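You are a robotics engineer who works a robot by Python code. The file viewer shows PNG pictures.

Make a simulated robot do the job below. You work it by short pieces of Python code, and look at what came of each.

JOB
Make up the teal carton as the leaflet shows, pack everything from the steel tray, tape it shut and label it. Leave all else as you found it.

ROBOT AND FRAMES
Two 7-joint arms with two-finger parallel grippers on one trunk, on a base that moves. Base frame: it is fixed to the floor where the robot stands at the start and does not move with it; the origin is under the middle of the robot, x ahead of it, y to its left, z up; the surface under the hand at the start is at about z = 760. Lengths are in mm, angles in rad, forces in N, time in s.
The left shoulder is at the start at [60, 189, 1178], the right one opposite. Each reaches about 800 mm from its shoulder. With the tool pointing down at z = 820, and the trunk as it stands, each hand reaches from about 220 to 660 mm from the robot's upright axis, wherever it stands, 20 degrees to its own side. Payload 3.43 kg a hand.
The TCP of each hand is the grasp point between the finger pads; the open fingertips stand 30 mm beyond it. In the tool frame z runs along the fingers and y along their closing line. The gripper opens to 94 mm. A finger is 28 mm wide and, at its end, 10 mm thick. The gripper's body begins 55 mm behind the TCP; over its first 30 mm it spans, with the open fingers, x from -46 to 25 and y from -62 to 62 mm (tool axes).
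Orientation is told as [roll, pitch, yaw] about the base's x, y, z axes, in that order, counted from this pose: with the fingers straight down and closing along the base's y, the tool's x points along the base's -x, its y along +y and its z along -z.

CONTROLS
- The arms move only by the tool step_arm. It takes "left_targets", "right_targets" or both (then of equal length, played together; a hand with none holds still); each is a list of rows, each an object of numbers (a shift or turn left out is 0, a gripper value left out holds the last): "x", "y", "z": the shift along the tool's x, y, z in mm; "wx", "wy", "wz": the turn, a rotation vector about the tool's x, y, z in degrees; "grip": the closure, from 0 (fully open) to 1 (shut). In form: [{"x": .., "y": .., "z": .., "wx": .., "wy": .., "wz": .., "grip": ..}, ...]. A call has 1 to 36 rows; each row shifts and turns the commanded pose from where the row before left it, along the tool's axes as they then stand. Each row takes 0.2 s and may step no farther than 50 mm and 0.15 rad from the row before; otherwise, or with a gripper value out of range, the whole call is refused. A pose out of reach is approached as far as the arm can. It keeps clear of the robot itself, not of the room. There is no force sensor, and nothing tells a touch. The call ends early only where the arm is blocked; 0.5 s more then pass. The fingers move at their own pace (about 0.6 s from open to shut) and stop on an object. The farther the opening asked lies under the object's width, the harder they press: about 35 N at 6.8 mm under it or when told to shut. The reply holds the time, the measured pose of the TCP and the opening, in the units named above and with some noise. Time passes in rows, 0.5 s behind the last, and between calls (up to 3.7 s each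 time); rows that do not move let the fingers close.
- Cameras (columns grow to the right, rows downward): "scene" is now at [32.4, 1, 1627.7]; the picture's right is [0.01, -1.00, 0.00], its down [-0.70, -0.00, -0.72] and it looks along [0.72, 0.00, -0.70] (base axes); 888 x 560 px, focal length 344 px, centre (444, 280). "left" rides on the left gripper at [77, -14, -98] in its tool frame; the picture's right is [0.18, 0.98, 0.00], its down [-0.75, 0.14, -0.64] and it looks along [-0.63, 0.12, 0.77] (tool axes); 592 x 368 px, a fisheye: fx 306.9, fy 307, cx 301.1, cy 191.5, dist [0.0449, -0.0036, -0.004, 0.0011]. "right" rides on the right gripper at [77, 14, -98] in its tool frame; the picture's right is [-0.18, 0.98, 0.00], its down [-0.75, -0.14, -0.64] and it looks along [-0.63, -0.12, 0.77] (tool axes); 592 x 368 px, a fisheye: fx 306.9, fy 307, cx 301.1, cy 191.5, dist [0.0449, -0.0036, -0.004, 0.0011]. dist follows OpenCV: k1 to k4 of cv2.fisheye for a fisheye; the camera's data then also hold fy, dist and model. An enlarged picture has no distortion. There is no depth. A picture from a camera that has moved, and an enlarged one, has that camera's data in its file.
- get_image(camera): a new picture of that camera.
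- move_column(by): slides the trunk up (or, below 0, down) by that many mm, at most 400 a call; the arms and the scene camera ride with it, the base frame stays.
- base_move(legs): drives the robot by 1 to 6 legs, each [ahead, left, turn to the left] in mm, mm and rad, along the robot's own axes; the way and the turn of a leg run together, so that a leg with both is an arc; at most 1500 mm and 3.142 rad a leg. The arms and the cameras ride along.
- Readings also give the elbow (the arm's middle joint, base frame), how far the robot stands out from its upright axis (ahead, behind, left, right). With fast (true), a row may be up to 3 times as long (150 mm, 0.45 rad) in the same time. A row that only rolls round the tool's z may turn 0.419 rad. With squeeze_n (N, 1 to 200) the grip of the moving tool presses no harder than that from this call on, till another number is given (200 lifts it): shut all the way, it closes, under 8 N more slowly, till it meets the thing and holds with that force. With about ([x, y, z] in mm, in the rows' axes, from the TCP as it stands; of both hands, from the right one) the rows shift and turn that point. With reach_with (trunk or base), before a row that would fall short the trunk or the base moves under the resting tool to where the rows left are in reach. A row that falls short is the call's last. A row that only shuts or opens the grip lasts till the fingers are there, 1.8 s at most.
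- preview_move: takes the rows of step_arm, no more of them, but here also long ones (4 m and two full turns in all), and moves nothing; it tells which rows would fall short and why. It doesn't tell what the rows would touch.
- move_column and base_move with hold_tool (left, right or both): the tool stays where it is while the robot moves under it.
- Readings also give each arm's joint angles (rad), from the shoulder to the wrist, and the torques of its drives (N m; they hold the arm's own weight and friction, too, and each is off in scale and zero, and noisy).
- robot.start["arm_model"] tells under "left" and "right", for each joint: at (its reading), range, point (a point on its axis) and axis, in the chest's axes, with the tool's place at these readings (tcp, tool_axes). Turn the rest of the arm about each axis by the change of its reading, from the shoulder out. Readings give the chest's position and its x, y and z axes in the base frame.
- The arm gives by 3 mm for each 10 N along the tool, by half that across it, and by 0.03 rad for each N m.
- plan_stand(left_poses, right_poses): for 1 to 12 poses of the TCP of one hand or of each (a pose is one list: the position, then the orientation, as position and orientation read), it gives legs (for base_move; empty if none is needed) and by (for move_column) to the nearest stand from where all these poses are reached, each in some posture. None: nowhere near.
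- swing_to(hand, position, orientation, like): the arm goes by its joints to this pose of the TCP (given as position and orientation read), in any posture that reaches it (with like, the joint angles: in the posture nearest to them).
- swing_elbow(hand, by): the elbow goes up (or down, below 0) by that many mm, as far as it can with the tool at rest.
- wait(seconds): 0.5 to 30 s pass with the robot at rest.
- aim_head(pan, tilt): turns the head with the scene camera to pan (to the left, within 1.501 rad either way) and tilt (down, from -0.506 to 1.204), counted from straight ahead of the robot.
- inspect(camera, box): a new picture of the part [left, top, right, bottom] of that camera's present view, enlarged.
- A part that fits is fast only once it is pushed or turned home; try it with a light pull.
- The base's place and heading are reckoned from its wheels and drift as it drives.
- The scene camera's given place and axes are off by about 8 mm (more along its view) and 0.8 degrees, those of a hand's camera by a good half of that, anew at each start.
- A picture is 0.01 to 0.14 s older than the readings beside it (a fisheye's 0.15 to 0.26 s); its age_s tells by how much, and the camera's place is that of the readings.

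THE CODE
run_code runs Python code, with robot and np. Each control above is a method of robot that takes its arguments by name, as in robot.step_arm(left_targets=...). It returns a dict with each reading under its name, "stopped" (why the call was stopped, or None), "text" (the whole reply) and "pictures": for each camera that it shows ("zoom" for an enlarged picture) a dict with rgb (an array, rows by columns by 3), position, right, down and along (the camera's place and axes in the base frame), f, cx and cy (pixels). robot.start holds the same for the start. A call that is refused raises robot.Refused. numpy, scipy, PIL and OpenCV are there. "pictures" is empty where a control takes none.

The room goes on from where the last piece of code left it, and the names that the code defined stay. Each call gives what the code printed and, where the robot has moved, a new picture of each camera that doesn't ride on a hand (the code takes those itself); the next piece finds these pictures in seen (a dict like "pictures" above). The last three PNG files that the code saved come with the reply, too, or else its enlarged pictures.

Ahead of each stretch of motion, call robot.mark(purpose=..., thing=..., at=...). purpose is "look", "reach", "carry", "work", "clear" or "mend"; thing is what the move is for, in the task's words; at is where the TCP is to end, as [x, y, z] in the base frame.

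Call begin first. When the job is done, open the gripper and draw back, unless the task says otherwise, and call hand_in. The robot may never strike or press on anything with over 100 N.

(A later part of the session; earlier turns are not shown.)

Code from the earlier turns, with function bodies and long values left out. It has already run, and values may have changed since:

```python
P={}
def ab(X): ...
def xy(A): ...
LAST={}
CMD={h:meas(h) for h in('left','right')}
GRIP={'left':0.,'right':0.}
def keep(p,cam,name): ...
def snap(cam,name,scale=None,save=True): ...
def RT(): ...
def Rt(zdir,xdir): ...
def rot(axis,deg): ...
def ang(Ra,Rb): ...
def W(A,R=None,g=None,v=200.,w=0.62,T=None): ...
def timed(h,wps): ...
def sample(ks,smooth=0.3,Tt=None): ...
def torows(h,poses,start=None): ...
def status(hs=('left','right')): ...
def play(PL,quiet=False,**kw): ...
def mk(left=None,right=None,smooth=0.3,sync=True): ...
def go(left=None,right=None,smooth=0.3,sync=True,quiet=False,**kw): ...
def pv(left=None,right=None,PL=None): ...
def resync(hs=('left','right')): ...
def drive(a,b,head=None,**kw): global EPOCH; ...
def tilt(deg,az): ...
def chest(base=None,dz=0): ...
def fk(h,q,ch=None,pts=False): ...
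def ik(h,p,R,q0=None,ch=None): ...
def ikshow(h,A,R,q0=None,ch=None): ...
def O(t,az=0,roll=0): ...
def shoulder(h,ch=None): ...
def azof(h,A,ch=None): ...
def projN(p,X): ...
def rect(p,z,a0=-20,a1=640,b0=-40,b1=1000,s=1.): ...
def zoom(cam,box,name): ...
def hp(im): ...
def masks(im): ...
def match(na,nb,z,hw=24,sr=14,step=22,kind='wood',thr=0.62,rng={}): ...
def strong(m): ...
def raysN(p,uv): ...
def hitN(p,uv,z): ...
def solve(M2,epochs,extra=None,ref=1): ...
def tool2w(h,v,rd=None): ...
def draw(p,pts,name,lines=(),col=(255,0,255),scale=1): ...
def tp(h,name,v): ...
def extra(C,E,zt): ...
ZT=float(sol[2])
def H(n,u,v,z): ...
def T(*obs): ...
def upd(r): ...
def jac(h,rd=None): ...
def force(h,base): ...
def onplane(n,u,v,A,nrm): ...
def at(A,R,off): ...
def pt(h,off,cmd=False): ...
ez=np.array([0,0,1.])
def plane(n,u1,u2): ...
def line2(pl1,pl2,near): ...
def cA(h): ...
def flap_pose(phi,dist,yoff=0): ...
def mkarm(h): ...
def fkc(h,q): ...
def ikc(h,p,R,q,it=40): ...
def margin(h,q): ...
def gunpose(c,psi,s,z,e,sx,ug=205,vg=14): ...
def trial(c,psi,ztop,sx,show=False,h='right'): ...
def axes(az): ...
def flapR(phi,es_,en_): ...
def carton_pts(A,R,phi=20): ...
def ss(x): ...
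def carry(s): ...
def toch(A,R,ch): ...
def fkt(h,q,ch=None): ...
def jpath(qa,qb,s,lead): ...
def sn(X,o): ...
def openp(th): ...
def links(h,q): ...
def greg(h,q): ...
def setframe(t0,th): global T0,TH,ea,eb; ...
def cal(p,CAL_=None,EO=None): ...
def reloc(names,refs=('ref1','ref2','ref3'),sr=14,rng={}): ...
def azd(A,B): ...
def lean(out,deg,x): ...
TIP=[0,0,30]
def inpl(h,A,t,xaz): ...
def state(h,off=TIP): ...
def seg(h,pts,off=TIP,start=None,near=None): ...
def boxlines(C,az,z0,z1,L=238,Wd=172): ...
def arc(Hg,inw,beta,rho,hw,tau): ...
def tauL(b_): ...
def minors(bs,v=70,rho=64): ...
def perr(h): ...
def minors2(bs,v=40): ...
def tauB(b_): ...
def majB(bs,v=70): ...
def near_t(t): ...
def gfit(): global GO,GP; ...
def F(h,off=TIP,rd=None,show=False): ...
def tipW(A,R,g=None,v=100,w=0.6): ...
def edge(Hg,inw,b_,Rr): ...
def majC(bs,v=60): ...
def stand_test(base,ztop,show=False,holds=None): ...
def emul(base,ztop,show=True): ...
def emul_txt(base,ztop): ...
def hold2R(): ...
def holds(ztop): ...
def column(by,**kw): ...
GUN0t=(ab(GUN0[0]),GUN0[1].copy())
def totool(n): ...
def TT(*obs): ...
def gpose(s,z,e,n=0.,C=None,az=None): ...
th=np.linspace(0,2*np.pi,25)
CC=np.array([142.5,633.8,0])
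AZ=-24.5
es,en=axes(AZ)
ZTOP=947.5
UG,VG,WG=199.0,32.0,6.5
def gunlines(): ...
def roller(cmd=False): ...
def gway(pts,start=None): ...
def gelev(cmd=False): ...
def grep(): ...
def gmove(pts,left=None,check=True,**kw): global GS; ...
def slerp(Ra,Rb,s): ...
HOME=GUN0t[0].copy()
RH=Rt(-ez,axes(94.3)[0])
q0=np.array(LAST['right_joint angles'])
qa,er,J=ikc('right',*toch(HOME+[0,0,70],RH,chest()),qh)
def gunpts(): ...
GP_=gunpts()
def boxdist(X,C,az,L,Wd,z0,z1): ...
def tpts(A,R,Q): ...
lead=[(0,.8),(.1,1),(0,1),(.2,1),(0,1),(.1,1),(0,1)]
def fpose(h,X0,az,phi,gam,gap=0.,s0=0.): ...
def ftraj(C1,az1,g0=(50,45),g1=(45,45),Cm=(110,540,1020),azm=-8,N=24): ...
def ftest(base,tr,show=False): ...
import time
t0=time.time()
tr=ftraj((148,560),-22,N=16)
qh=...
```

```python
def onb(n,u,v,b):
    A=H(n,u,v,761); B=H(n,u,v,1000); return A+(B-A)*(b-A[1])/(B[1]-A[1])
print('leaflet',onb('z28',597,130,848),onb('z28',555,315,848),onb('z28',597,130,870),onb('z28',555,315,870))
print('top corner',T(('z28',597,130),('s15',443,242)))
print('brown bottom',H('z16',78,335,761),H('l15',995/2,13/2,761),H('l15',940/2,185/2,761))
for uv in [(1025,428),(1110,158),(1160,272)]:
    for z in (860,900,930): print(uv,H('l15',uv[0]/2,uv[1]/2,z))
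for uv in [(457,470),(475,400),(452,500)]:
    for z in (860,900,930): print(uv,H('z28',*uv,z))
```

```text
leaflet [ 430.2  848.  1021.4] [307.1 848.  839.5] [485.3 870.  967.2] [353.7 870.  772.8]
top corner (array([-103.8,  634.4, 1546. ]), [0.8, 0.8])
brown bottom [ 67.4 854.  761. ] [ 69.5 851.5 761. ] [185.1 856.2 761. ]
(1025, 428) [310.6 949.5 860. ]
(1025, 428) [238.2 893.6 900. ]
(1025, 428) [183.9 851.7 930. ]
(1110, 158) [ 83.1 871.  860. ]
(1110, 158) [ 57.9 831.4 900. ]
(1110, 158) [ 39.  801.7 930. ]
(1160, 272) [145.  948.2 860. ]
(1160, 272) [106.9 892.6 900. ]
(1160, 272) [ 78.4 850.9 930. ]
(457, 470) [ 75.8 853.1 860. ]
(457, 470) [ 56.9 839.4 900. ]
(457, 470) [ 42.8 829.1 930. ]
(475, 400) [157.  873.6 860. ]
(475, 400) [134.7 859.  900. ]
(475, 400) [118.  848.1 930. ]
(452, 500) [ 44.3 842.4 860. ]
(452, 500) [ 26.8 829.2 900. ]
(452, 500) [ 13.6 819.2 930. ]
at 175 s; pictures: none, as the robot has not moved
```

```python
BASE2=(-345,560,1200,np.radians(-12)); ch2=chest(BASE2)
tr=ftraj((148,560),-22,N=24); r=ftest(BASE2,tr,show=True); print(r['left'][0],r['right'][0])
X0=CC+(ZTOP-66)*ez
A,R=fpose('left',X0+[0,0,40],AZ,0,50,gap=45)
qLp,er,J=ikc('left',*toch(A,R,ch2),r['left'][1][0]); print(qLp.round(2).tolist(),er,fkt('left',qLp)[0])
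qRp,er,J=ikc('right',*toch(HOME+[0,0,70],RH,ch2),np.array([0.1,1.4,0.1,1.1,0,0.5,1.1])); print(qRp.round(2).tolist(),er,fkt('right',qRp)[0])
q0=np.array(LAST['right_joint angles'])
lead=[(.05,.85),(.1,1),(0,1),(.1,1),(0,1),(.15,1),(0,1)]
rp=[]
for s in np.linspace(0,1,15):
    q=jpath(q0,qRp,s,lead); A,R=fkt('right',q); A=A+ez*np.interp(s,[0,.15,.3,.5,.75,1],[0,70,125,115,50,0]); X=tpts(A,R,GP_); rp.append((A,R))
    qq,er,_=ikc('right',*toch(A,R,chest()),q,15)
    print([round(float(x),2) for x in qq],round(er),A.round(0),round(boxdist(X,CC,AZ,245,176,761,950)),X[:,2].min().round(0),X[:,0].max().round(0))
```

```text
l 0 [0.46, 1.21, 0.17, 1.06, -2.58, -1.23, -2.59] 0.0 [ 245.  860. 1066.] [  52.  810. 1252.]
l 0 [0.43, 0.93, 0.28, 1.31, -2.5, -1.14, -2.56] 0.0 [ 214.  838. 1123.] [  31.  796. 1321.]
l 21 [0.36, 0.91, 0.2, 1.3, -2.55, -1.39, -2.09] 0.0 [ 236.  803. 1160.] [  31.  773. 1337.]
l 54 [0.39, 1.14, 0.15, 1.18, -2.34, -1.75, -1.65] 0.0 [ 245.  822. 1088.] [  52.  787. 1278.]
l 87 [0.51, 1.14, 0.24, 1.41, -2.02, -1.73, -1.3] 0.0 [ 164.  858. 1020.] [  45.  822. 1263.]
l 120 [0.58, 0.86, 0.33, 1.83, -1.76, -1.39, -0.95] 0.0 [  76.  857. 1067.] [  13.  833. 1331.]
l 154 [0.47, 0.77, 0.19, 1.82, -1.94, -1.05, -0.16] 0.0 [ 126.  832. 1138.] [   2.  799. 1378.]
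l 180 [0.36, 1.15, 0.07, 1.33, -2.4, -1.16, 0.57] 0.0 [ 232.  804. 1083.] [  54.  777. 1287.]
l 180 [0.35, 1.42, 0.09, 1.02, -2.42, -1.18, 0.56] 0.0 [246. 803. 996.] [  65.  777. 1198.]
r 0 [-0.3, 0.7, 0.77, 1.44, -1.3, -0.69, -2.8] 0.0 [  34.  395. 1051.] [ -65.  386. 1305.]
r 0 [-0.19, 0.52, 0.77, 1.47, -1.65, -0.74, -2.6] 0.0 [  46.  357. 1109.] [ -86.  359. 1348.]
r 21 [-0.04, 0.73, 0.46, 1.33, -2.18, -1.17, -2.01] 0.0 [ 117.  289. 1146.] [ -66.  319. 1346.]
r 54 [0.07, 1.09, 0.29, 1.1, -2.14, -1.67, -1.57] 0.0 [ 152.  228. 1082.] [ -36.  281. 1272.]
r 87 [0.13, 1.07, 0.38, 1.35, -1.8, -1.65, -1.28] 0.0 [  73.  219. 1021.] [ -44.  261. 1263.]
r 120 [0.14, 0.77, 0.48, 1.78, -1.46, -1.36, -0.96] 0.0 [ -12.  246. 1067.] [ -72.  268. 1332.]
r 154 [-0.01, 0.58, 0.39, 1.97, -1.31, -0.88, -0.33] 0.0 [  -7.  299. 1138.] [ -95.  317. 1395.]
r 180 [-0.07, 0.89, 0.25, 1.75, -1.62, -0.76, 0.37] 0.0 [  53.  310. 1083.] [ -48.  324. 1335.]
r 180 [-0.09, 1.12, 0.3, 1.57, -1.46, -0.76, 0.21] 0.0 [ 50. 317. 996.] [ -25.  326. 1258.]
0.21 0.2
[0.53, 1.22, 0.15, 0.91, -2.64, -1.41, -2.54] 2.7847474288855413e-13 [ -52.4 1011.8 1118.2]
[0.12, 1.31, 0.04, 1.02, -0.0, 0.77, 1.17] 2.842170943040401e-14 [ 247.9  505.2 1036. ]
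[-0.64, 0.81, 1.24, 1.36, -0.13, -1.84, -0.5] 0 [ -73.  723. 1105.] 35 901.0 52.0
[-0.62, 0.67, 1.18, 1.47, -0.12, -1.82, -0.38] 0 [ -48.  743. 1163.] 45 952.0 71.0
[-0.55, 0.56, 1.1, 1.54, -0.11, -1.78, -0.26] 0 [  -6.  748. 1217.] 64 1002.0 108.0
[-0.48, 0.54, 0.96, 1.6, -0.1, -1.57, -0.14] 0 [  39.  752. 1221.] 60 1006.0 139.0
[-0.41, 0.52, 0.85, 1.63, -0.09, -1.31, -0.01] 0 [  84.  749. 1221.] 56 1005.0 166.0
[-0.35, 0.57, 0.77, 1.59, -0.09, -1.09, 0.11] 0 [ 127.  737. 1199.] 39 989.0 187.0
[-0.28, 0.63, 0.69, 1.53, -0.08, -0.88, 0.23] 0 [ 166.  717. 1174.] 25 975.0 227.0
[-0.21, 0.69, 0.61, 1.48, -0.07, -0.66, 0.35] 0 [ 200.  691. 1153.] 21 971.0 274.0
[-0.15, 0.79, 0.54, 1.4, -0.06, -0.47, 0.46] 0 [ 228.  660. 1120.] 10 960.0 311.0
[-0.08, 0.89, 0.46, 1.33, -0.06, -0.27, 0.58] 0 [ 250.  624. 1091.] 4 954.0 338.0
[-0.01, 0.99, 0.37, 1.26, -0.06, -0.07, 0.72] 0 [ 265.  586. 1067.] 5 955.0 356.0
[0.06, 1.08, 0.29, 1.2, -0.02, 0.14, 0.8] 0 [ 273.  547. 1050.] 9 959.0 364.0
[0.12, 1.16, 0.21, 1.13, -0.02, 0.35, 0.93] 0 [ 274.  511. 1040.] 19 968.0 359.0
[0.12, 1.24, 0.13, 1.08, -0.01, 0.56, 1.05] 0 [ 262.  508. 1035.] 32 982.0 340.0
[0.12, 1.31, 0.05, 1.01, -0.0, 0.77, 1.17] 0 [ 248.  505. 1036.] 51 1001.0 325.0
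at 175 s; pictures: none, as the robot has not moved
```

```python
lead=[(.03,.7),(.1,1),(0,.9),(.1,1),(0,1),(.2,1),(0,1)]
rp=[]
for s in np.linspace(0,1,15):
    q=jpath(q0,qRp,s,lead); A,R=fkt('right',q); A=A+ez*np.interp(s,[0,.15,.35,.55,.75,1],[0,50,95,95,65,0]); X=tpts(A,R,GP_); rp.append((A,R))
    print(A.round(0),round(boxdist(X,CC,AZ,245,176,761,950)),X[:,2].min().round(0),X[:,1].max().round(0))
qL0=np.array(LAST['left_joint angles'])
lp=[]
for s in np.linspace(0,1,13)[1:]:
    q=jpath(qL0,qLp,s,[(0,.8),(0,.5),(0,1),(0,1),(0,1),(0,1),(.08,1)]); A,R=fkt('left',q); A=A+ez*np.interp(s,[0,.15,.5,1],[0,25,20,0]); lp.append((A,R))
    print('L',A.round(0),ab(xy(A)+R@np.array([85,-14,-98])).round(0))
PLr=mk(left=[W(A,R,g=1-0.65*(i+1)/12,v=220,w=0.68) for i,(A,R) in enumerate(lp)],right=[W(A,R,v=220,w=0.62) for A,R in rp[1:]])
pv(PL=PLr); print(len(PLr['right']))
```

```text
[ -73.  723. 1105.] 35 901.0 765.0
[ -37.  739. 1156.] 30 946.0 775.0
[  12.  742. 1204.] 43 990.0 798.0
[  63.  739. 1232.] 68 1018.0 810.0
[ 119.  734. 1224.] 60 1010.0 795.0
[ 171.  718. 1216.] 58 1005.0 775.0
[ 219.  692. 1196.] 46 992.0 753.0
[ 261.  658. 1179.] 38 988.0 729.0
[ 294.  616. 1162.] 39 989.0 704.0
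[ 319.  570. 1141.] 41 991.0 679.0
[ 332.  530. 1126.] 49 999.0 662.0
[ 328.  527. 1111.] 55 1005.0 676.0
[ 320.  524. 1097.] 60 1010.0 688.0
[ 295.  517. 1073.] 59 1009.0 695.0
[ 248.  505. 1036.] 51 1001.0 694.0
L [ 116.  765. 1020.] [ 124.  883. 1076.]
L [ 119.  800. 1055.] [ 141.  912. 1118.]
L [ 118.  836. 1078.] [ 152.  939. 1150.]
L [ 112.  872. 1101.] [ 154.  964. 1184.]
L [ 102.  908. 1124.] [ 149.  986. 1218.]
L [  87.  944. 1147.] [ 135. 1005. 1252.]
L [  59.  970. 1141.] [ 109. 1018. 1251.]
L [  29.  995. 1135.] [  77. 1030. 1251.]
L [  -3. 1017. 1130.] [  41. 1041. 1250.]
L [ -28. 1026. 1125.] [   9. 1039. 1250.]
L [ -40. 1018. 1121.] [ -13. 1023. 1249.]
L [ -52. 1012. 1118.] [ -38. 1012. 1248.]
rows 26 every row is in reach
26
at 175 s; pictures: scene
```

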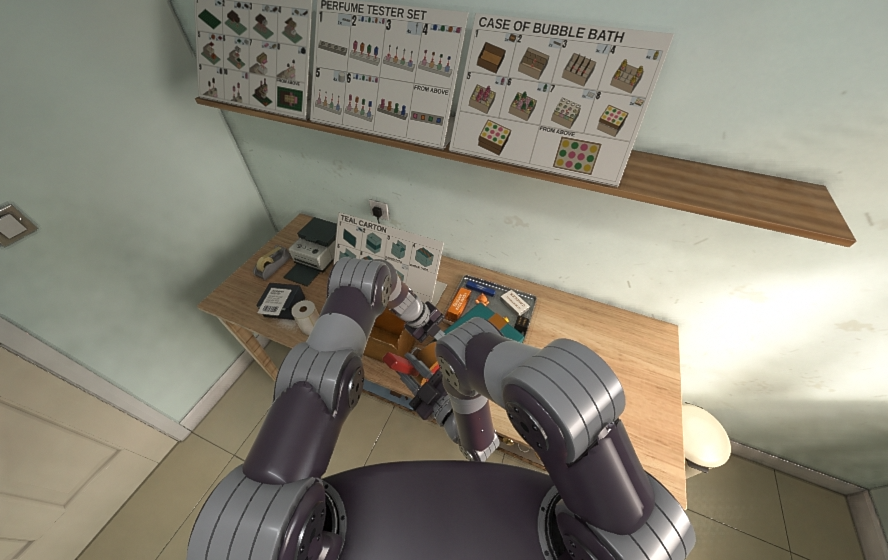

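```python
HP=np.array([[x,y,z] for x in(-14,14) for y in(-35,0,35) for z in(30,0,-30)]+[[x,y,z] for x in(-46,0,25) for y in(-62,0,62) for z in(-55,-90,-130)]+[[45*np.cos(t),45*np.sin(t),z] for t in th[::4] for z in(-160,-200,-240)]+[[97,y,z] for y in(-33,5) for z in(-80,-115)],float)
PL={'left':PLr['left'],'right':[(CMD['right'][0],CMD['right'][1],1.0)]*2+PLr['right']}
n=len(PL['right']); L_=PL['left']+[PL['left'][-1]]*2
from scipy.spatial.distance import cdist
d=[cdist(tpts(ab(a[0]),a[1],HP),tpts(ab(b[0]),b[1],GP_)).min() for a,b in zip(L_,PL['right'])]; print(np.round(d))
if min(d)>30:
    robot.mark(purpose='carry',thing='tape gun back toward its place, left hand clear of the carton',at=[float(v) for v in PL['right'][-1][0]])
    play(PL); zoom('scene',[400,310,560,420],'z29')
```

```text
[ 31.  46.  57.  58.  43.  39.  20.  25.  58.  91. 126. 167. 209. 241. 265. 290. 319. 348. 371. 387. 389. 380. 369. 359. 350. 343. 339. 338.]
at 175 s; pictures: none, as the robot has not moved
```

```python
PL={'left':PLr['left'],'right':[(CMD['right'][0],CMD['right'][1],1.0)]*4+PLr['right']}
L_=PL['left']+[PL['left'][-1]]*4
d=[cdist(tpts(ab(a[0]),a[1],HP),tpts(ab(b[0]),b[1],GP_)).min() for a,b in zip(L_,PL['right'])]; print(np.round(d))
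if min(d)>30:
    robot.mark(purpose='carry',thing='tape gun back toward its place, left hand clear of the carton',at=[float(v) for v in PL['right'][-1][0]])
    play(PL); zoom('scene',[400,310,560,420],'z29')
```

```text
[ 31.  46.  66.  82.  90.  79.  63.  52.  45.  63.  92. 124. 164. 207. 245. 272. 298. 327. 353. 375. 391. 395. 385. 373. 363. 356. 349. 343. 339.
 338.]
L [ -53.8 1014.6 1118.6] err [-1.4  2.8  0.4] rot [-0.2  0.2 -0.1] w 61.0 q [0.53, 1.38, -0.23, 1.17, -2.64, -1.38, -2.56] tq [-0.41, -18.06, -8.83, -3.77, 0.44, -0.77, 0.05]
R [ 246.6  505.3 1035.7] err [-1.3  0.1 -0.3] rot [ 0.1  0.1 -0.2] w 25.9 q [0.12, 1.2, 0.25, 0.92, 0.0, 0.77, 1.17] tq [-0.89, -15.75, -11.11, -4.59, 0.18, 0.43, -0.02]
at 182 s; pictures: scene, z29.png
```

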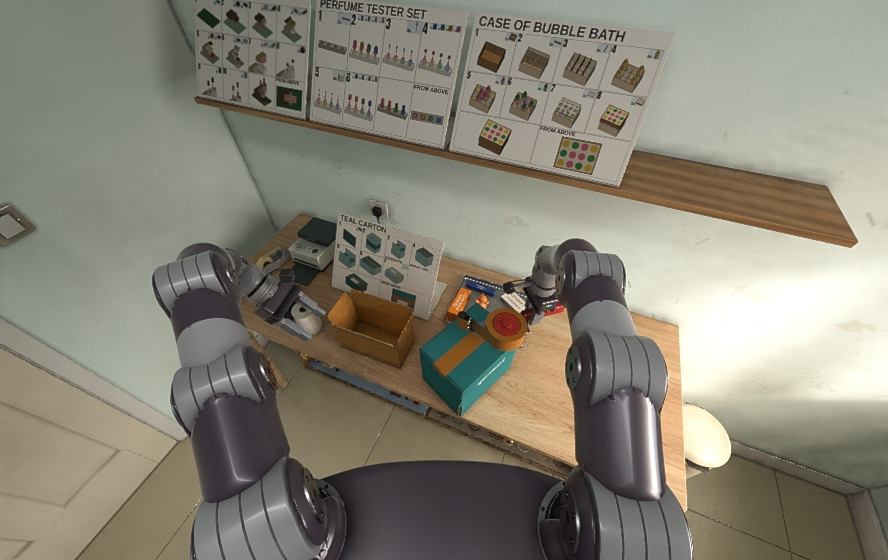

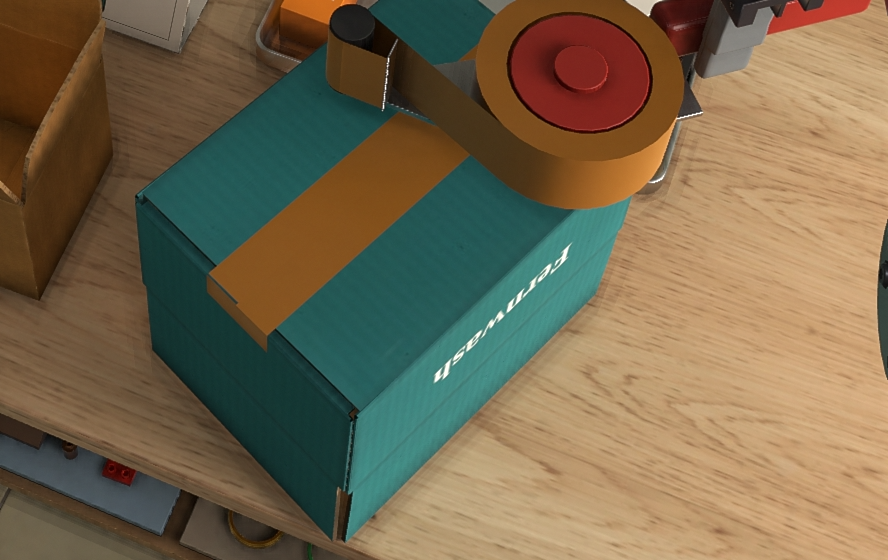

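```python
zoom('scene',[415,340,475,410],'z30')
zoom('scene',[405,238,441,274],'z31')
def onwall(n,u,v,s):
    A=H(n,u,v,761); B=H(n,u,v,1000); sa=(A-CC)@es; sb=(B-CC)@es; X=A+(B-A)*(s-sa)/(sb-sa); return sn(X,CC)-[0,0,ZTOP]
draw(cal(P['z30']),[xy(CC-121.5*es+n_*en+(ZTOP-d)*ez) for d in(0,10,20,30,40,50,60,100) for n_ in(-24,24)],'ov30',scale=1.5)
```

```text
at 182 s; pictures: z30.png, z31.png, ov30.png
```

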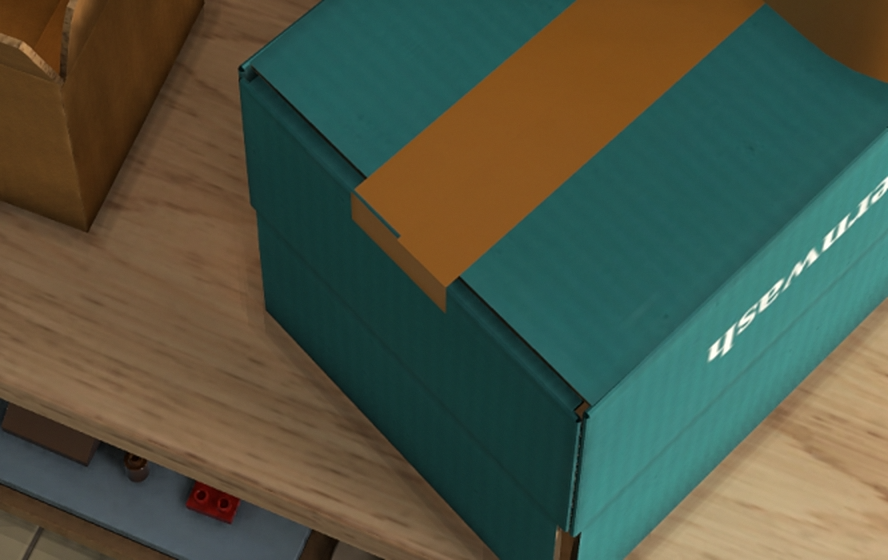

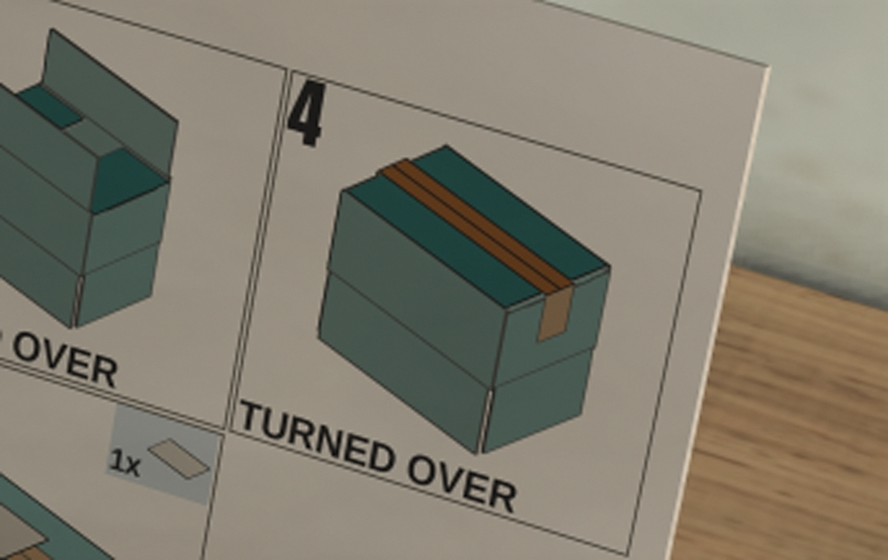

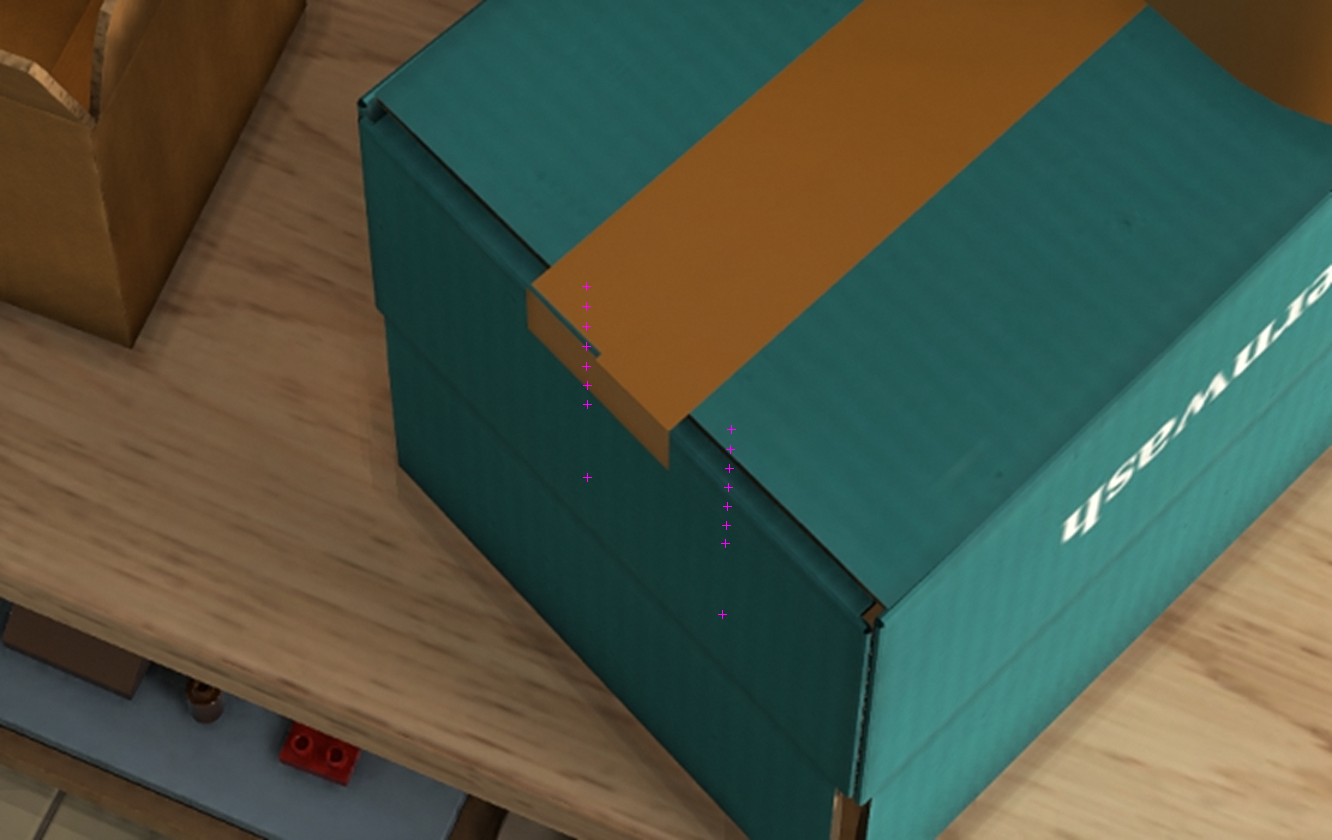

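```python
zoom('scene',[480,330,680,480],'w32')
for n,pts in [('z29',[(137,196),(356,413)]),('z16',[(179,251),(365,435)])]:
    print(n,[H(n,u,v,947.5).round(1).tolist() for u,v in pts])
print('z30',[H('z30',u,v,947.5).round(1).tolist() for u,v in [(241,68),(586,415),(355,190),(446,287)]])
print('brown',H('z16',78,335,761),H('z29',37,297,761),H('z30',88,230,761))
for n in('z29','z30'): print({k:P[n][k] for k in('position','right','down','along','f','cx','cy')},P[n]['rgb'].shape)
```

```text
z29 [[65.6, 773.5, 947.5], [-5.4, 617.2, 947.5]]
z16 [[68.6, 761.6, 947.5], [-2.8, 606.0, 947.5]]
z30 [[65.5, 773.7, 947.5], [-7.3, 616.4, 947.5], [37.4, 717.5, 947.5], [16.4, 675.2, 947.5]]
brown [ 67.4 854.  761. ] [ 67.1 855.  761. ] [ 66.3 853.  761. ]
{'position': array([-100.8,   33.9, 1812. ]), 'right': array([ 0.6, -0.8,  0. ]), 'down': array([-0.6, -0.4, -0.7]), 'along': array([ 0.5,  0.4, -0.8]), 'f': 1748.5, 'cx': 260.7, 'cy': -152.7} (560, 888, 3)
{'position': array([-100.8,   33.9, 1812. ]), 'right': array([ 0.6, -0.8,  0. ]), 'down': array([-0.6, -0.4, -0.7]), 'along': array([ 0.5,  0.4, -0.8]), 'f': 2747.7, 'cx': 436.0, 'cy': -480.0} (560, 888, 3)
at 182 s; pictures: w32.png
```

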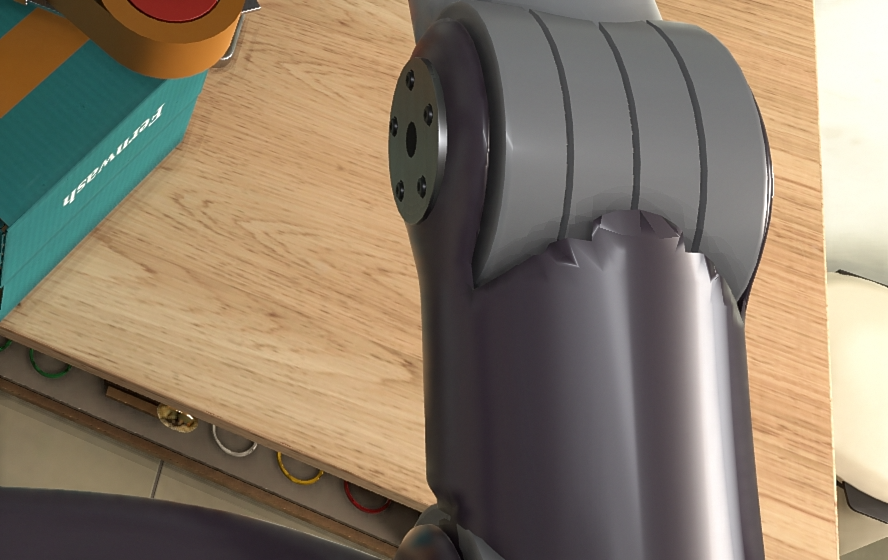

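```python
CC=np.array([139.5,645.3,0])
def tomeas(h): return ab(CMD[h][0]),CMD[h][1]
R2b=rot(ez,22)@hold2R() if False else lean(axes(AZ+142)[0],28,axes(AZ+90+24)[0])
cs=np.array([[x,y,30] for x in(-14,14) for y in(-10,10)]); low=-min((R2b@(c-np.array(TIP)))[2] for c in cs); print(low)
H2=CC-82*es+64*en
AL=at(H2+(ZTOP+low+30)*ez,R2b,TIP); print('cam',sn(ab(xy(AL)+R2b@np.array([77,-14,-98])),CC))
qL0=np.array(LAST['left_joint angles']); qR0=np.array(LAST['right_joint angles'])
qL1,er,_=ikc('left',*toch(AL,R2b,chest()),np.array([-0.17,1.4,-0.1,1.3,-2.15,-0.58,0.3])); print(qL1.round(2).tolist(),er)
qR1,er,_=ikc('right',*toch(*gpose(-92,ZTOP+45,52),chest()),np.array([-0.5,.7,1.1,1.5,-.2,-1.8,-.7])); print(qR1.round(2).tolist(),er)
lead=[(.3,1),(0,.8),(.1,1),(0,.9),(0,1),(0,.8),(0,1)]
rp=[]
for s in np.linspace(0,1,15):
    q=jpath(qR0,qR1,s,lead); A,R=fkt('right',q); A=A+ez*np.interp(s,[0,.2,.45,.7,1],[0,55,70,20,0]); X=tpts(A,R,GP_); rp.append((A,R))
    print(A.round(0),round(boxdist(X,CC,AZ,245,176,761,950)),X[:,2].min().round(0),X[:,1].max().round(0))
lp=[]
for s in np.linspace(0,1,13)[1:]:
    q=jpath(qL0,qL1,s,[(.2,1),(.4,1),(0,1),(0,1),(0,1),(.1,1),(0,.9)]); A,R=fkt('left',q); A=A+ez*np.interp(s,[0,.5,.8,1],[0,15,20,0]); lp.append((A,R))
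PLr=mk(left=[W(A,R,g=.35+0.65*(i+1)/12,v=220,w=0.68) for i,(A,R) in enumerate(lp)],right=[W(A,R,v=220,w=0.62) for A,R in rp[1:]])
def delay(PL,h,k): 
    Q=dict(PL); Q[h]=[(CMD[h][0],CMD[h][1],GRIP[h])]*k+list(PL[h]); n=max(len(v) for v in Q.values()); return {a:list(v)+[v[-1]]*(n-len(v)) for a,v in Q.items()}
PL=delay(PLr,'left',2)
print(np.round([cdist(tpts(ab(a[0]),a[1],HP),tpts(ab(b[0]),b[1],GP_)).min() for a,b in zip(PL['left'],PL['right'])]))
print(np.round([boxdist(tpts(ab(a[0]),a[1],HP),CC,AZ,245,176,761,950) for a in PL['left']]))
pv(PL=PL)
```

```text
8.052400450913167
cam [-163.2  162.6 1064.2]
[-0.12, 1.25, 0.08, 1.37, -2.12, -0.57, 0.33] 4.790238617341394e-13
[-0.48, 0.53, 1.24, 1.55, -0.28, -1.74, -0.71] 6.51223174224333e-14
[ 246.  504. 1038.] 53 1003.0 693.0
[ 291.  514. 1084.] 69 1019.0 689.0
[ 316.  520. 1118.] 80 1030.0 678.0
[ 325.  525. 1142.] 83 1033.0 661.0
[ 331.  529. 1157.] 71 1021.0 645.0
[ 322.  563. 1177.] 65 1015.0 653.0
[ 303.  603. 1200.] 66 1016.0 669.0
[ 276.  640. 1214.] 62 1012.0 688.0
[ 241.  671. 1224.] 61 1011.0 709.0
[ 199.  696. 1237.] 72 1021.0 731.0
[ 153.  712. 1252.] 87 1037.0 753.0
[ 103.  719. 1276.] 116 1066.0 771.0
[  54.  721. 1242.] 85 1035.0 756.0
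[   7.  720. 1201.] 51 1001.0 763.0
[ -35.  718. 1169.] 30 980.0 766.0
[339. 343. 349. 355. 361. 369. 378. 382. 376. 362. 344. 322. 300. 278. 257. 235. 213. 189. 165. 139. 116.  95.  66.  41.  48.  55.  37.  14.  12.]
[273. 273. 272. 270. 267. 264. 262. 258. 249. 238. 223. 207. 191. 176. 163. 152. 142. 132. 122. 111. 101.  92.  83.  74.  64.  52.  40.  28.  21.]
rows 29 every row is in reach
at 182 s; pictures: scene
```

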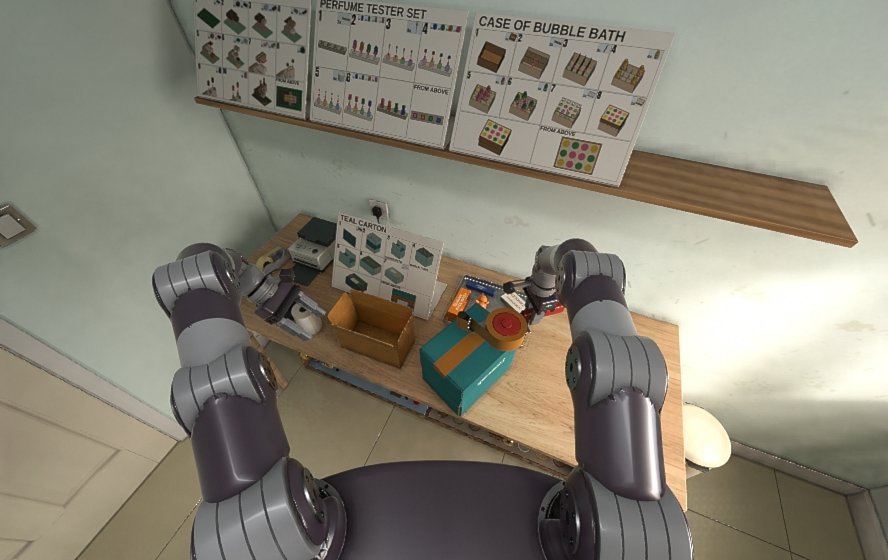

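```python
HPc=np.array([p for p in HP if not(abs(p[1])==35 and p[2]>=-30)]+[[x,y,z] for x in(-14,14) for y in(-10,10) for z in(30,0)])
R2b=lean(axes(AZ+132)[0],30,axes(AZ+90+20)[0]); low=-min((R2b@(c-np.array(TIP)))[2] for c in cs)
H2=CC-84*es+66*en; A=at(H2+(ZTOP+low)*ez,R2b,TIP); X=tpts(A,R2b,HPc); print('min n',((X-CC)@en).min(),'cam',sn(ab(xy(A)+R2b@np.array([77,-14,-98])),CC))
print(ikc('left',*toch(A,R2b,chest()),qL1)[:2])
def campx(h,A,R,X):
    Rc=np.array([[-0.18,0.98,0],[-0.75,-0.14,-0.64],[-0.63,-0.12,0.77]]) if h=='right' else np.array([[0.18,0.98,0],[-0.75,0.14,-0.64],[-0.63,0.12,0.77]])
    c=np.array([77,14 if h=='right' else -14,-98]); Xt=R.T@(xy(X)-xy(A))-c; v=Rc@Xt; t=np.arctan2(np.hypot(*v[:2]),v[2]); d=t*(1+.0449*t*t)
    return (2*(np.array([301,191.5])+307*d*v[:2]/np.hypot(*v[:2]))).round(0),sn(ab(xy(A)+R@c),CC).round(0)
FW=CC+122*es+(ZTOP-40)*ez
for A,R in rp[:8]: print(campx('right',A,R,FW))
best=[]
rng=np.random.default_rng(0)
for k in range(60000):
    q=qR0+rng.normal(0,1,7)*[.15,.25,.2,.3,.5,.5,.7]
    if margin('right',q).min()<.1 or q[3]<.45: continue
    A,R=fkt('right',q); px,c=campx('right',A,R,FW)
    free=(20<px[0]<400 and 290<px[1]<440) or (760<px[0]<1150 and 30<px[1]<390)
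    if not free or (c[0]-122)<0.22*np.linalg.norm(c-[122,0,ZTOP-40]): continue
    X=tpts(A,R,GP_)
    if boxdist(X,CC,AZ,245,176,761,950)<25 or X[:,2].min()<870: continue
    wgt=np.array([3,3,2,2,1,1,1]); best.append((np.linalg.norm((q-qR0)*wgt)+np.linalg.norm((q-qR1)*wgt)-np.linalg.norm((qR0-qR1)*wgt),q,px,c))
best.sort(key=lambda b:b[0])
for b in best[:6]: print(round(b[0],2),b[1].round(2).tolist(),b[2],b[3],fkt('right',b[1])[0].round(0))
```

```text
min n 37.01557300010626 cam [-155.9  175.6 1029. ]
(array([-0.1,  1.4,  0.1,  1.2, -2.3, -0.7,  0.4]), np.float64(1.139086659085919e-13))
(array([737., -45.]), array([  93.,  -37., 1136.]))
(array([ 545., -116.]), array([ 106.,  -32., 1172.]))
(array([ 438., -194.]), array([ 110.,  -36., 1191.]))
(array([ 391., -276.]), array([ 107.,  -46., 1196.]))
(array([ 367., -374.]), array([ 105.,  -56., 1191.]))
(array([ 304., -427.]), array([  86.,  -50., 1189.]))
(array([ 220., -489.]), array([  62.,  -40., 1190.]))
(array([ 132., -566.]), array([  38.,  -31., 1181.]))
0.75 [0.15, 1.01, 0.39, 0.94, 0.56, -0.01, 1.51] [ 84. 390.] [ 206.   15. 1242.] [ 383.  523. 1138.]
0.98 [0.2, 1.12, 0.15, 1.01, 0.43, 0.1, 1.58] [ 38. 350.] [ 237.    1. 1260.] [ 403.  496. 1157.]
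0.99 [0.18, 1.2, 0.2, 0.69, 0.57, 0.41, 1.23] [ 78. 316.] [ 211.   38. 1266.] [ 407.  553. 1162.]
1.04 [0.13, 1.26, 0.24, 0.82, 0.52, 0.14, 1.56] [139. 398.] [ 203.   34. 1186.] [ 378.  546. 1076.]
1.05 [0.18, 0.99, 0.17, 0.93, 0.54, 0.45, 1.63] [260. 392.] [ 222.   24. 1345.] [ 383.  547. 1227.]
1.07 [0.17, 1.24, 0.26, 0.77, 0.6, 0.19, 1.48] [121. 397.] [ 220.   24. 1202.] [ 389.  534. 1091.]
at 182 s; pictures: none, as the robot has not moved
```

```python
for q in ([0.15,1.25,0.24,0.85,0.15,0.15,1.93],[0.15,1.22,0.24,0.85,0.2,0.2,1.85],[0.17,1.25,0.24,0.8,0.3,0.2,1.8]):
    A,R=fkt('right',q); X=tpts(A,R,GP_); print(campx('right',A,R,FW),A.round(0),X.min(0).round(0),X.max(0).round(0))
qk=np.array([0.17,1.25,0.24,0.8,0.3,0.2,1.8])
wps=[W(*fkt('right',jpath(qR0,qk,s,[(0,1)]*7)),v=200) for s in np.linspace(0,1,7)[1:]]
pv(right=wps)
```

```text
(array([115., 346.]), array([ 212.,   20., 1180.])) [ 375.  524. 1071.] [ 260.  432. 1019.] [ 463.  718. 1210.]
(array([129., 329.]), array([ 211.,   23., 1194.])) [ 375.  527. 1085.] [ 262.  435. 1033.] [ 457.  725. 1224.]
(array([114., 364.]), array([ 225.,   18., 1195.])) [ 385.  520. 1084.] [ 270.  429. 1028.] [ 475.  711. 1225.]
rows 11 every row is in reach
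at 182 s; pictures: scene
```

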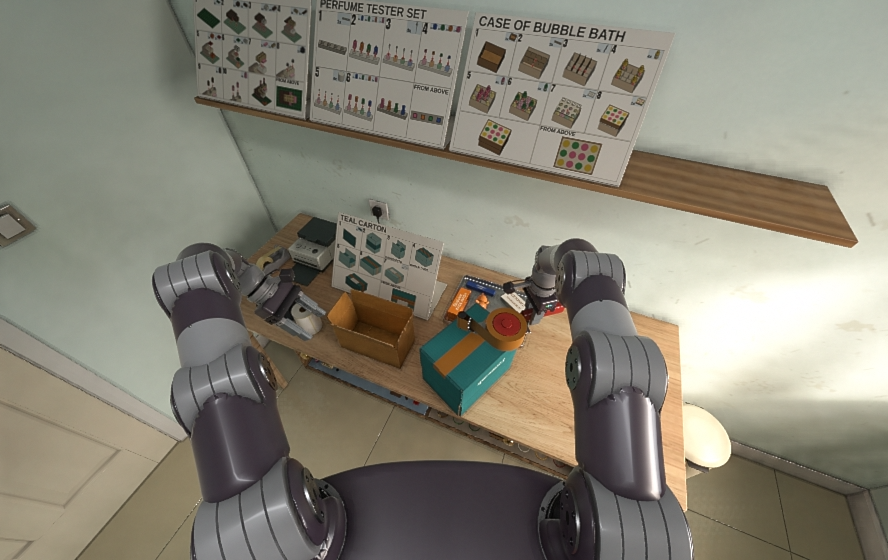

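```python
robot.mark(purpose='look',thing='tape end on the far wall of the carton',at=[float(v) for v in wps[-1]['p']])
go(right=wps)
snap('right','r33',save=False);snap('right','r33'); zoom('right',[0,110,170,260],'r33z'); zoom('scene',[400,290,560,420],'z33')
```

```text
R [ 383.4  520.6 1083.4] err [-1.6  0.6 -0.2] rot [-0.2  0.2  0.1] w 25.9 q [0.17, 1.22, 0.26, 0.82, 0.31, 0.19, 1.79] tq [-0.87, -17.65, -12.56, -6.21, 0.3, -1.63, 0.28]
at 185 s; pictures: scene, r33.png, r33z.png, z33.png
```

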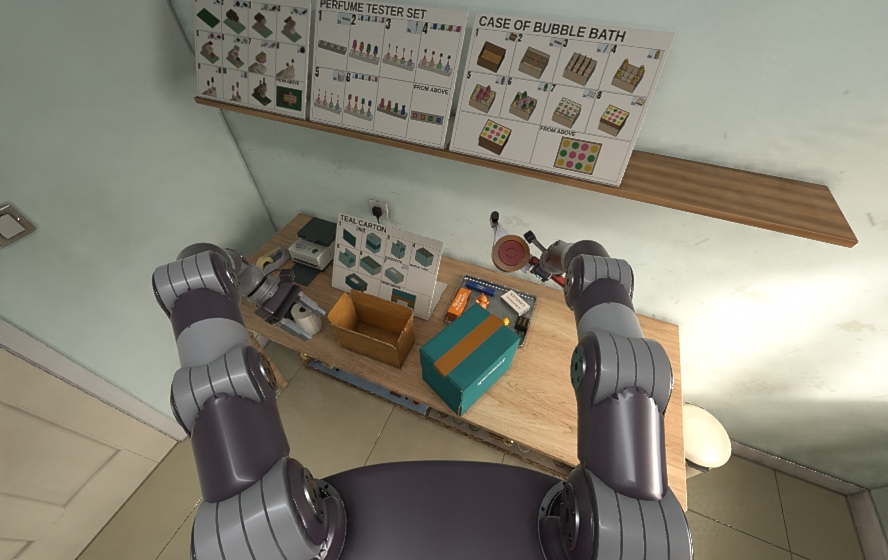

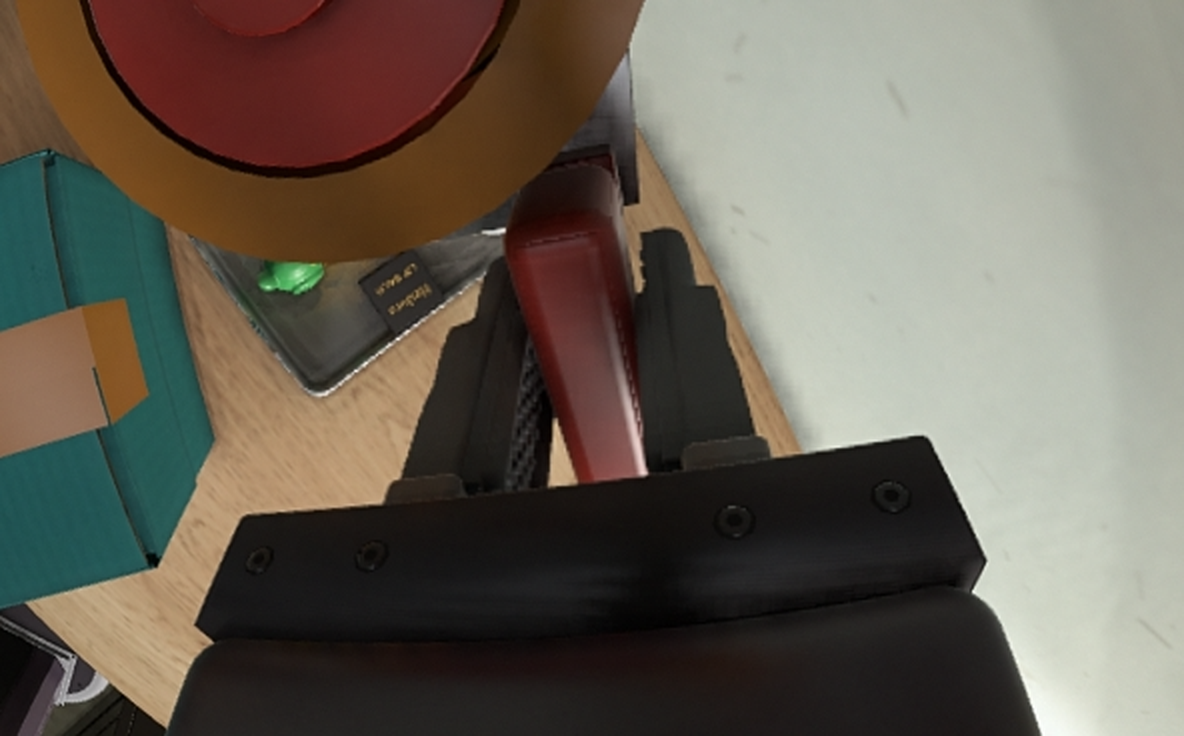

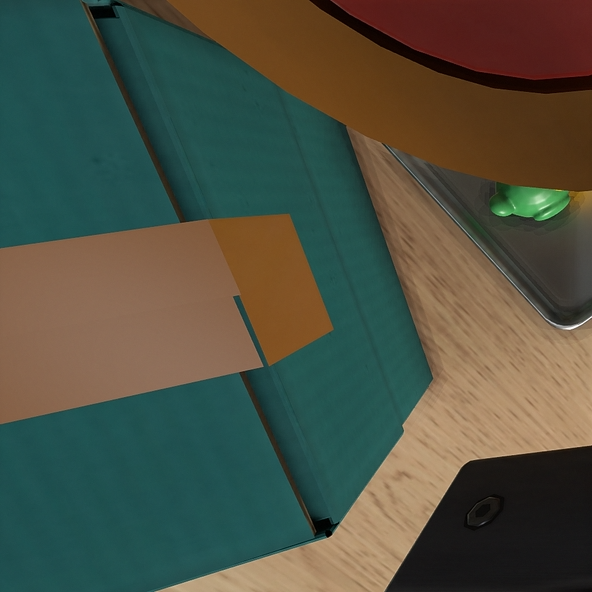

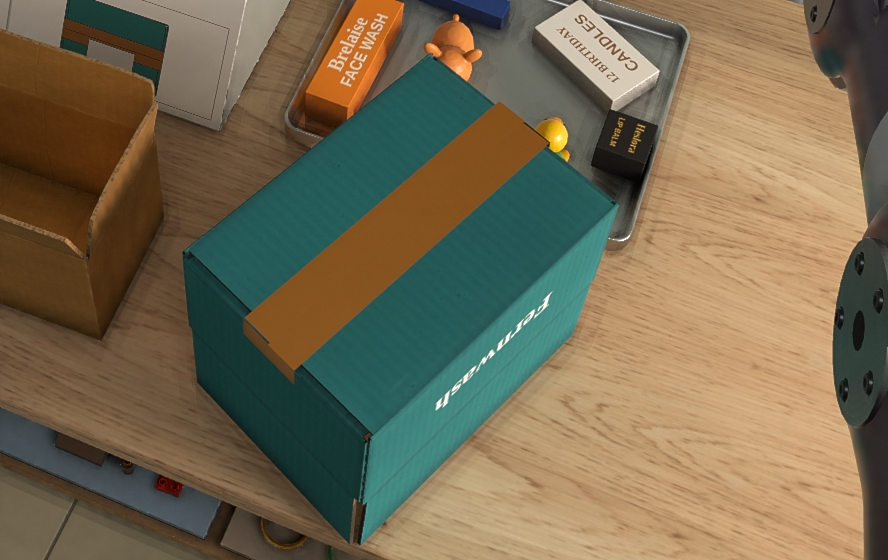

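```python
Q=np.array([H('z33',u,v,947.5) for u,v in [(432,55),(617,206),(368,440),(184,254)]]); print(Q.round(1).tolist(),Q.mean(0))
Qt=np.array([H('z33',u,v,948.5) for u,v in [(499,102),(548,141),(296,368),(245,320)]]); print(Qt.round(1).tolist(),Qt.mean(0))
d=Qt[:2].mean(0)-Qt[2:].mean(0); print(np.degrees(np.arctan2(d[1],d[0])),np.linalg.norm(d))
```

```text
[[283.4, 674.7, 947.5], [209.9, 517.9, 947.5], [-8.1, 617.2, 947.5], [64.4, 773.1, 947.5]] [137.4 645.7 947.5]
[[261.1, 616.8, 948.5], [242.3, 575.4, 948.5], [17.8, 674.6, 948.5], [35.6, 716.9, 948.5]] [139.2 645.9 948.5]
-23.877822965685244 246.03098178802531
at 185 s; pictures: none, as the robot has not moved
```

```python
CC=np.array([138.8,645.8,0]); AZ=-24.2; es,en=axes(AZ)
R2b=lean(axes(AZ+132)[0],30,axes(AZ+90+20)[0]); H2=CC-84*es+66*en
AL=at(H2+(ZTOP+low+25)*ez,R2b,TIP)
qL0=np.array(LAST['left_joint angles']); qR0=np.array(LAST['right_joint angles'])
qL1,er,_=ikc('left',*toch(AL,R2b,chest()),np.array([-0.17,1.4,-0.1,1.3,-2.15,-0.58,0.3])); print(qL1.round(2).tolist(),er)
GH=[-95,35,50,0]
qR1,er,_=ikc('right',*toch(*gpose(GH[0],ZTOP+GH[1],GH[2]),chest()),np.array([-0.5,.7,1.1,1.5,-.2,-1.8,-.7])); print(qR1.round(2).tolist(),er)
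lead=[(.3,1),(0,.8),(.1,1),(0,.9),(0,.8),(0,.85),(0,1)]
rp=[]
for s in np.linspace(0,1,17):
    q=jpath(qR0,qR1,s,lead); A,R=fkt('right',q); A=A+ez*np.interp(s,[0,.2,.45,.7,.85,1],[0,0,-25,-60,-40,0]); X=tpts(A,R,GP_); rp.append((A,R))
    print(A.round(0),round(boxdist(X,CC,AZ,245,176,761,950)),X.min(0).round(0),X.max(0).round(0))
lp=[]
for s in np.linspace(0,1,13)[1:]:
    q=jpath(qL0,qL1,s,[(.2,1),(.4,1),(0,1),(0,1),(0,1),(.1,1),(0,.9)]); A,R=fkt('left',q); A=A+ez*np.interp(s,[0,.5,.8,1],[0,15,20,0]); lp.append((A,R))
PLr=mk(left=[W(A,R,g=.35+0.65*(i+1)/12,v=220,w=0.68) for i,(A,R) in enumerate(lp)],right=[W(A,R,v=220,w=0.66) for A,R in rp[1:]])
PL=delay(PLr,'left',2)
print(np.round([cdist(tpts(ab(a[0]),a[1],HPc),tpts(ab(b[0]),b[1],GP_)).min() for a,b in zip(PL['left'],PL['right'])]))
pv(PL=PL)
```

```text
[-0.1, 1.31, 0.08, 1.26, -2.25, -0.7, 0.4] 2.8430589827255737e-13
[-0.52, 0.58, 1.26, 1.5, -0.24, -1.76, -0.75] 1.2245271775849237e-13
[ 382.  518. 1085.] 124 [ 266.  427. 1030.] [ 472.  710. 1226.]
[ 403.  514. 1120.] 149 [ 289.  420. 1061.] [ 462.  720. 1246.]
[ 413.  509. 1144.] 160 [ 294.  416. 1066.] [ 450.  724. 1256.]
[ 408.  503. 1146.] 146 [ 288.  410. 1050.] [ 454.  720. 1257.]
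[ 401.  500. 1145.] 129 [ 271.  409. 1033.] [ 453.  711. 1258.]
[ 389.  506. 1145.] 110 [ 251.  419. 1016.] [ 445.  706. 1256.]
[ 366.  546. 1145.] 82 [ 222.  448. 1005.] [ 425.  724. 1251.]
[ 338.  584. 1146.] 57 [191. 479. 995.] [ 397.  737. 1245.]
[ 305.  620. 1146.] 30 [159. 510. 972.] [ 361.  745. 1235.]
[ 267.  653. 1147.] 10 [128. 540. 954.] [ 316.  753. 1239.]
[ 224.  682. 1148.] -4 [100. 567. 944.] [ 288.  760. 1242.]
[ 178.  705. 1151.] -12 [ 62. 590. 938.] [ 261.  768. 1244.]
[ 129.  722. 1168.] 2 [ 10. 606. 952.] [ 230.  777. 1262.]
[  79.  731. 1184.] 21 [-39. 613. 971.] [ 196.  781. 1278.]
[  32.  727. 1175.] 17 [-85. 607. 967.] [ 157.  762. 1266.]
[  -8.  725. 1162.] 13 [-123.  602.  963.] [ 123.  768. 1248.]
[ -45.  721. 1155.] 20 [-156.  589.  970.] [  93.  770. 1234.]
[498. 503. 505. 491. 477. 464. 456. 449. 433. 408. 375. 342. 312. 286. 263. 241. 222. 205. 183. 146. 117.  84.  50.  50.  51.  56.  42.  20.  10.]
rows 29 every row is in reach
at 185 s; pictures: scene
```

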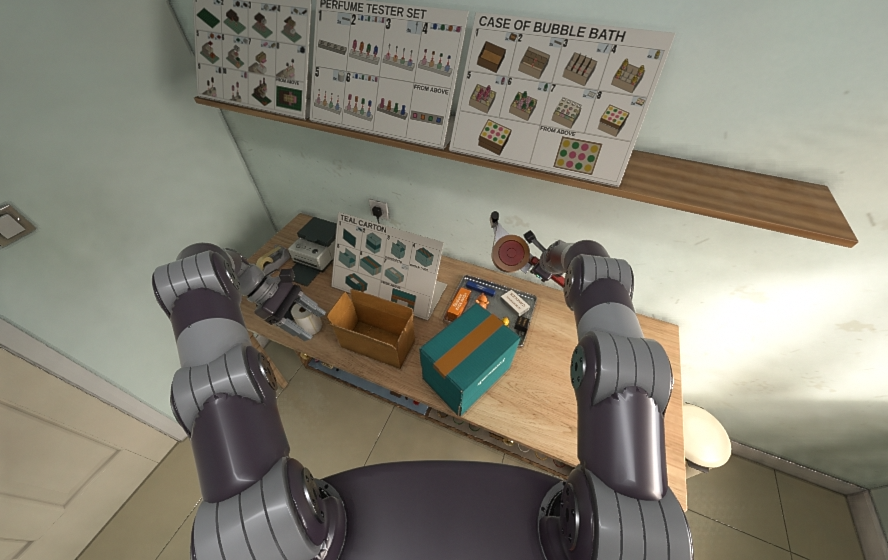

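```python
H2=CC-84*es+70*en; AL=at(H2+(ZTOP+low+25)*ez,R2b,TIP)
qL1,er,_=ikc('left',*toch(AL,R2b,chest()),qL1)
rp=[]
for s in np.linspace(0,1,17):
    q=jpath(qR0,qR1,s,lead); A,R=fkt('right',q); A=A+ez*np.interp(s,[0,.2,.45,.68,.8,.9,1],[0,0,0,-15,-28,-12,0]); X=tpts(A,R,GP_); rp.append((A,R))
print([round(boxdist(tpts(A,R,GP_),CC,AZ,245,176,761,950)) for A,R in rp],max(tpts(A,R,GP_)[:,2].max() for A,R in rp))
lp=[]
for s in np.linspace(0,1,13)[1:]:
    q=jpath(qL0,qL1,s,[(.2,1),(.4,1),(0,1),(0,1),(0,1),(.1,1),(0,.9)]); A,R=fkt('left',q); A=A+ez*np.interp(s,[0,.5,.8,1],[0,15,20,0]); lp.append((A,R))
lw=[W(A,R,g=.35+0.65*(i+1)/12,v=220,w=0.68) for i,(A,R) in enumerate(lp)]; lw[-1]=W(AL,R2b,g=1,v=150,w=.68)
rw=[W(A,R,v=220,w=0.66) for A,R in rp[1:]]; rw[-1]=W(*gpose(GH[0],ZTOP+GH[1],GH[2]),v=150)
PLr=mk(left=lw,right=rw); PL=delay(PLr,'left',2)
dd=np.round([cdist(tpts(ab(a[0]),a[1],HPc),tpts(ab(b[0]),b[1],GP_)).min() for a,b in zip(PL['left'],PL['right'])]); print(dd)
db=[round(boxdist(tpts(ab(b[0]),b[1],GP_),CC,AZ,245,176,761,950)) for b in PL['right']]; print(db)
if dd.min()>=12 and min(db)>=15:
    pv(PL=PL)
    robot.mark(purpose='mend',thing='short tape end on the near wall',at=[float(v) for v in PL['right'][-1][0]])
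    play(PL); GS=list(GH); grep(); print(sn(pt('left',TIP),CC))
    snap('left','l34',save=False);snap('left','l34')
```

```text
[124, 149, 160, 146, 133, 120, 98, 80, 58, 43, 33, 31, 33, 40, 34, 22, 20] 1297.120333068953
[498. 502. 506. 492. 478. 466. 456. 450. 439. 417. 385. 352. 321. 293. 268. 245. 223. 203. 183. 162. 133. 110.  75.  45.  50.  53.  56.  38.  20.
  13.]
[129, 139, 149, 156, 155, 148, 140, 132, 125, 116, 104, 95, 85, 74, 62, 52, 44, 37, 33, 31, 31, 33, 37, 36, 29, 22, 20, 20, 20, 20]
rows 30 every row is in reach
L [  84.9  760.  1007.7] err [-1.4  1.6  0.8] rot [-0.1  0.1  0.1] w 0.3 q [-0.09, 1.38, -0.08, 1.35, -2.25, -0.7, 0.39] tq [-0.13, -17.1, -8.65, -3.44, 0.26, -0.56, 0.08]
R [ -47.9  721.7 1154.3] err [-3.1  0.5 -1.2] rot [ 0.2  0.2 -0.3] w 25.9 q [-0.53, 0.81, 0.89, 1.78, -0.24, -1.9, -0.77] tq [-0.05, -11.03, -7.22, -1.04, -0.08, -2.7, -0.46]
roller [-98.7  -1.   33.4] cmd [-95.   0.  35.] e 50.2 50.0 tq [-0.05, -11.03, -7.22, -1.04, -0.08, -2.7, -0.46] FL [ 1.1 -1.5 -1.8] w 25.9
[-86.   70.8 981.7]
at 192 s; pictures: scene, l34.png
```

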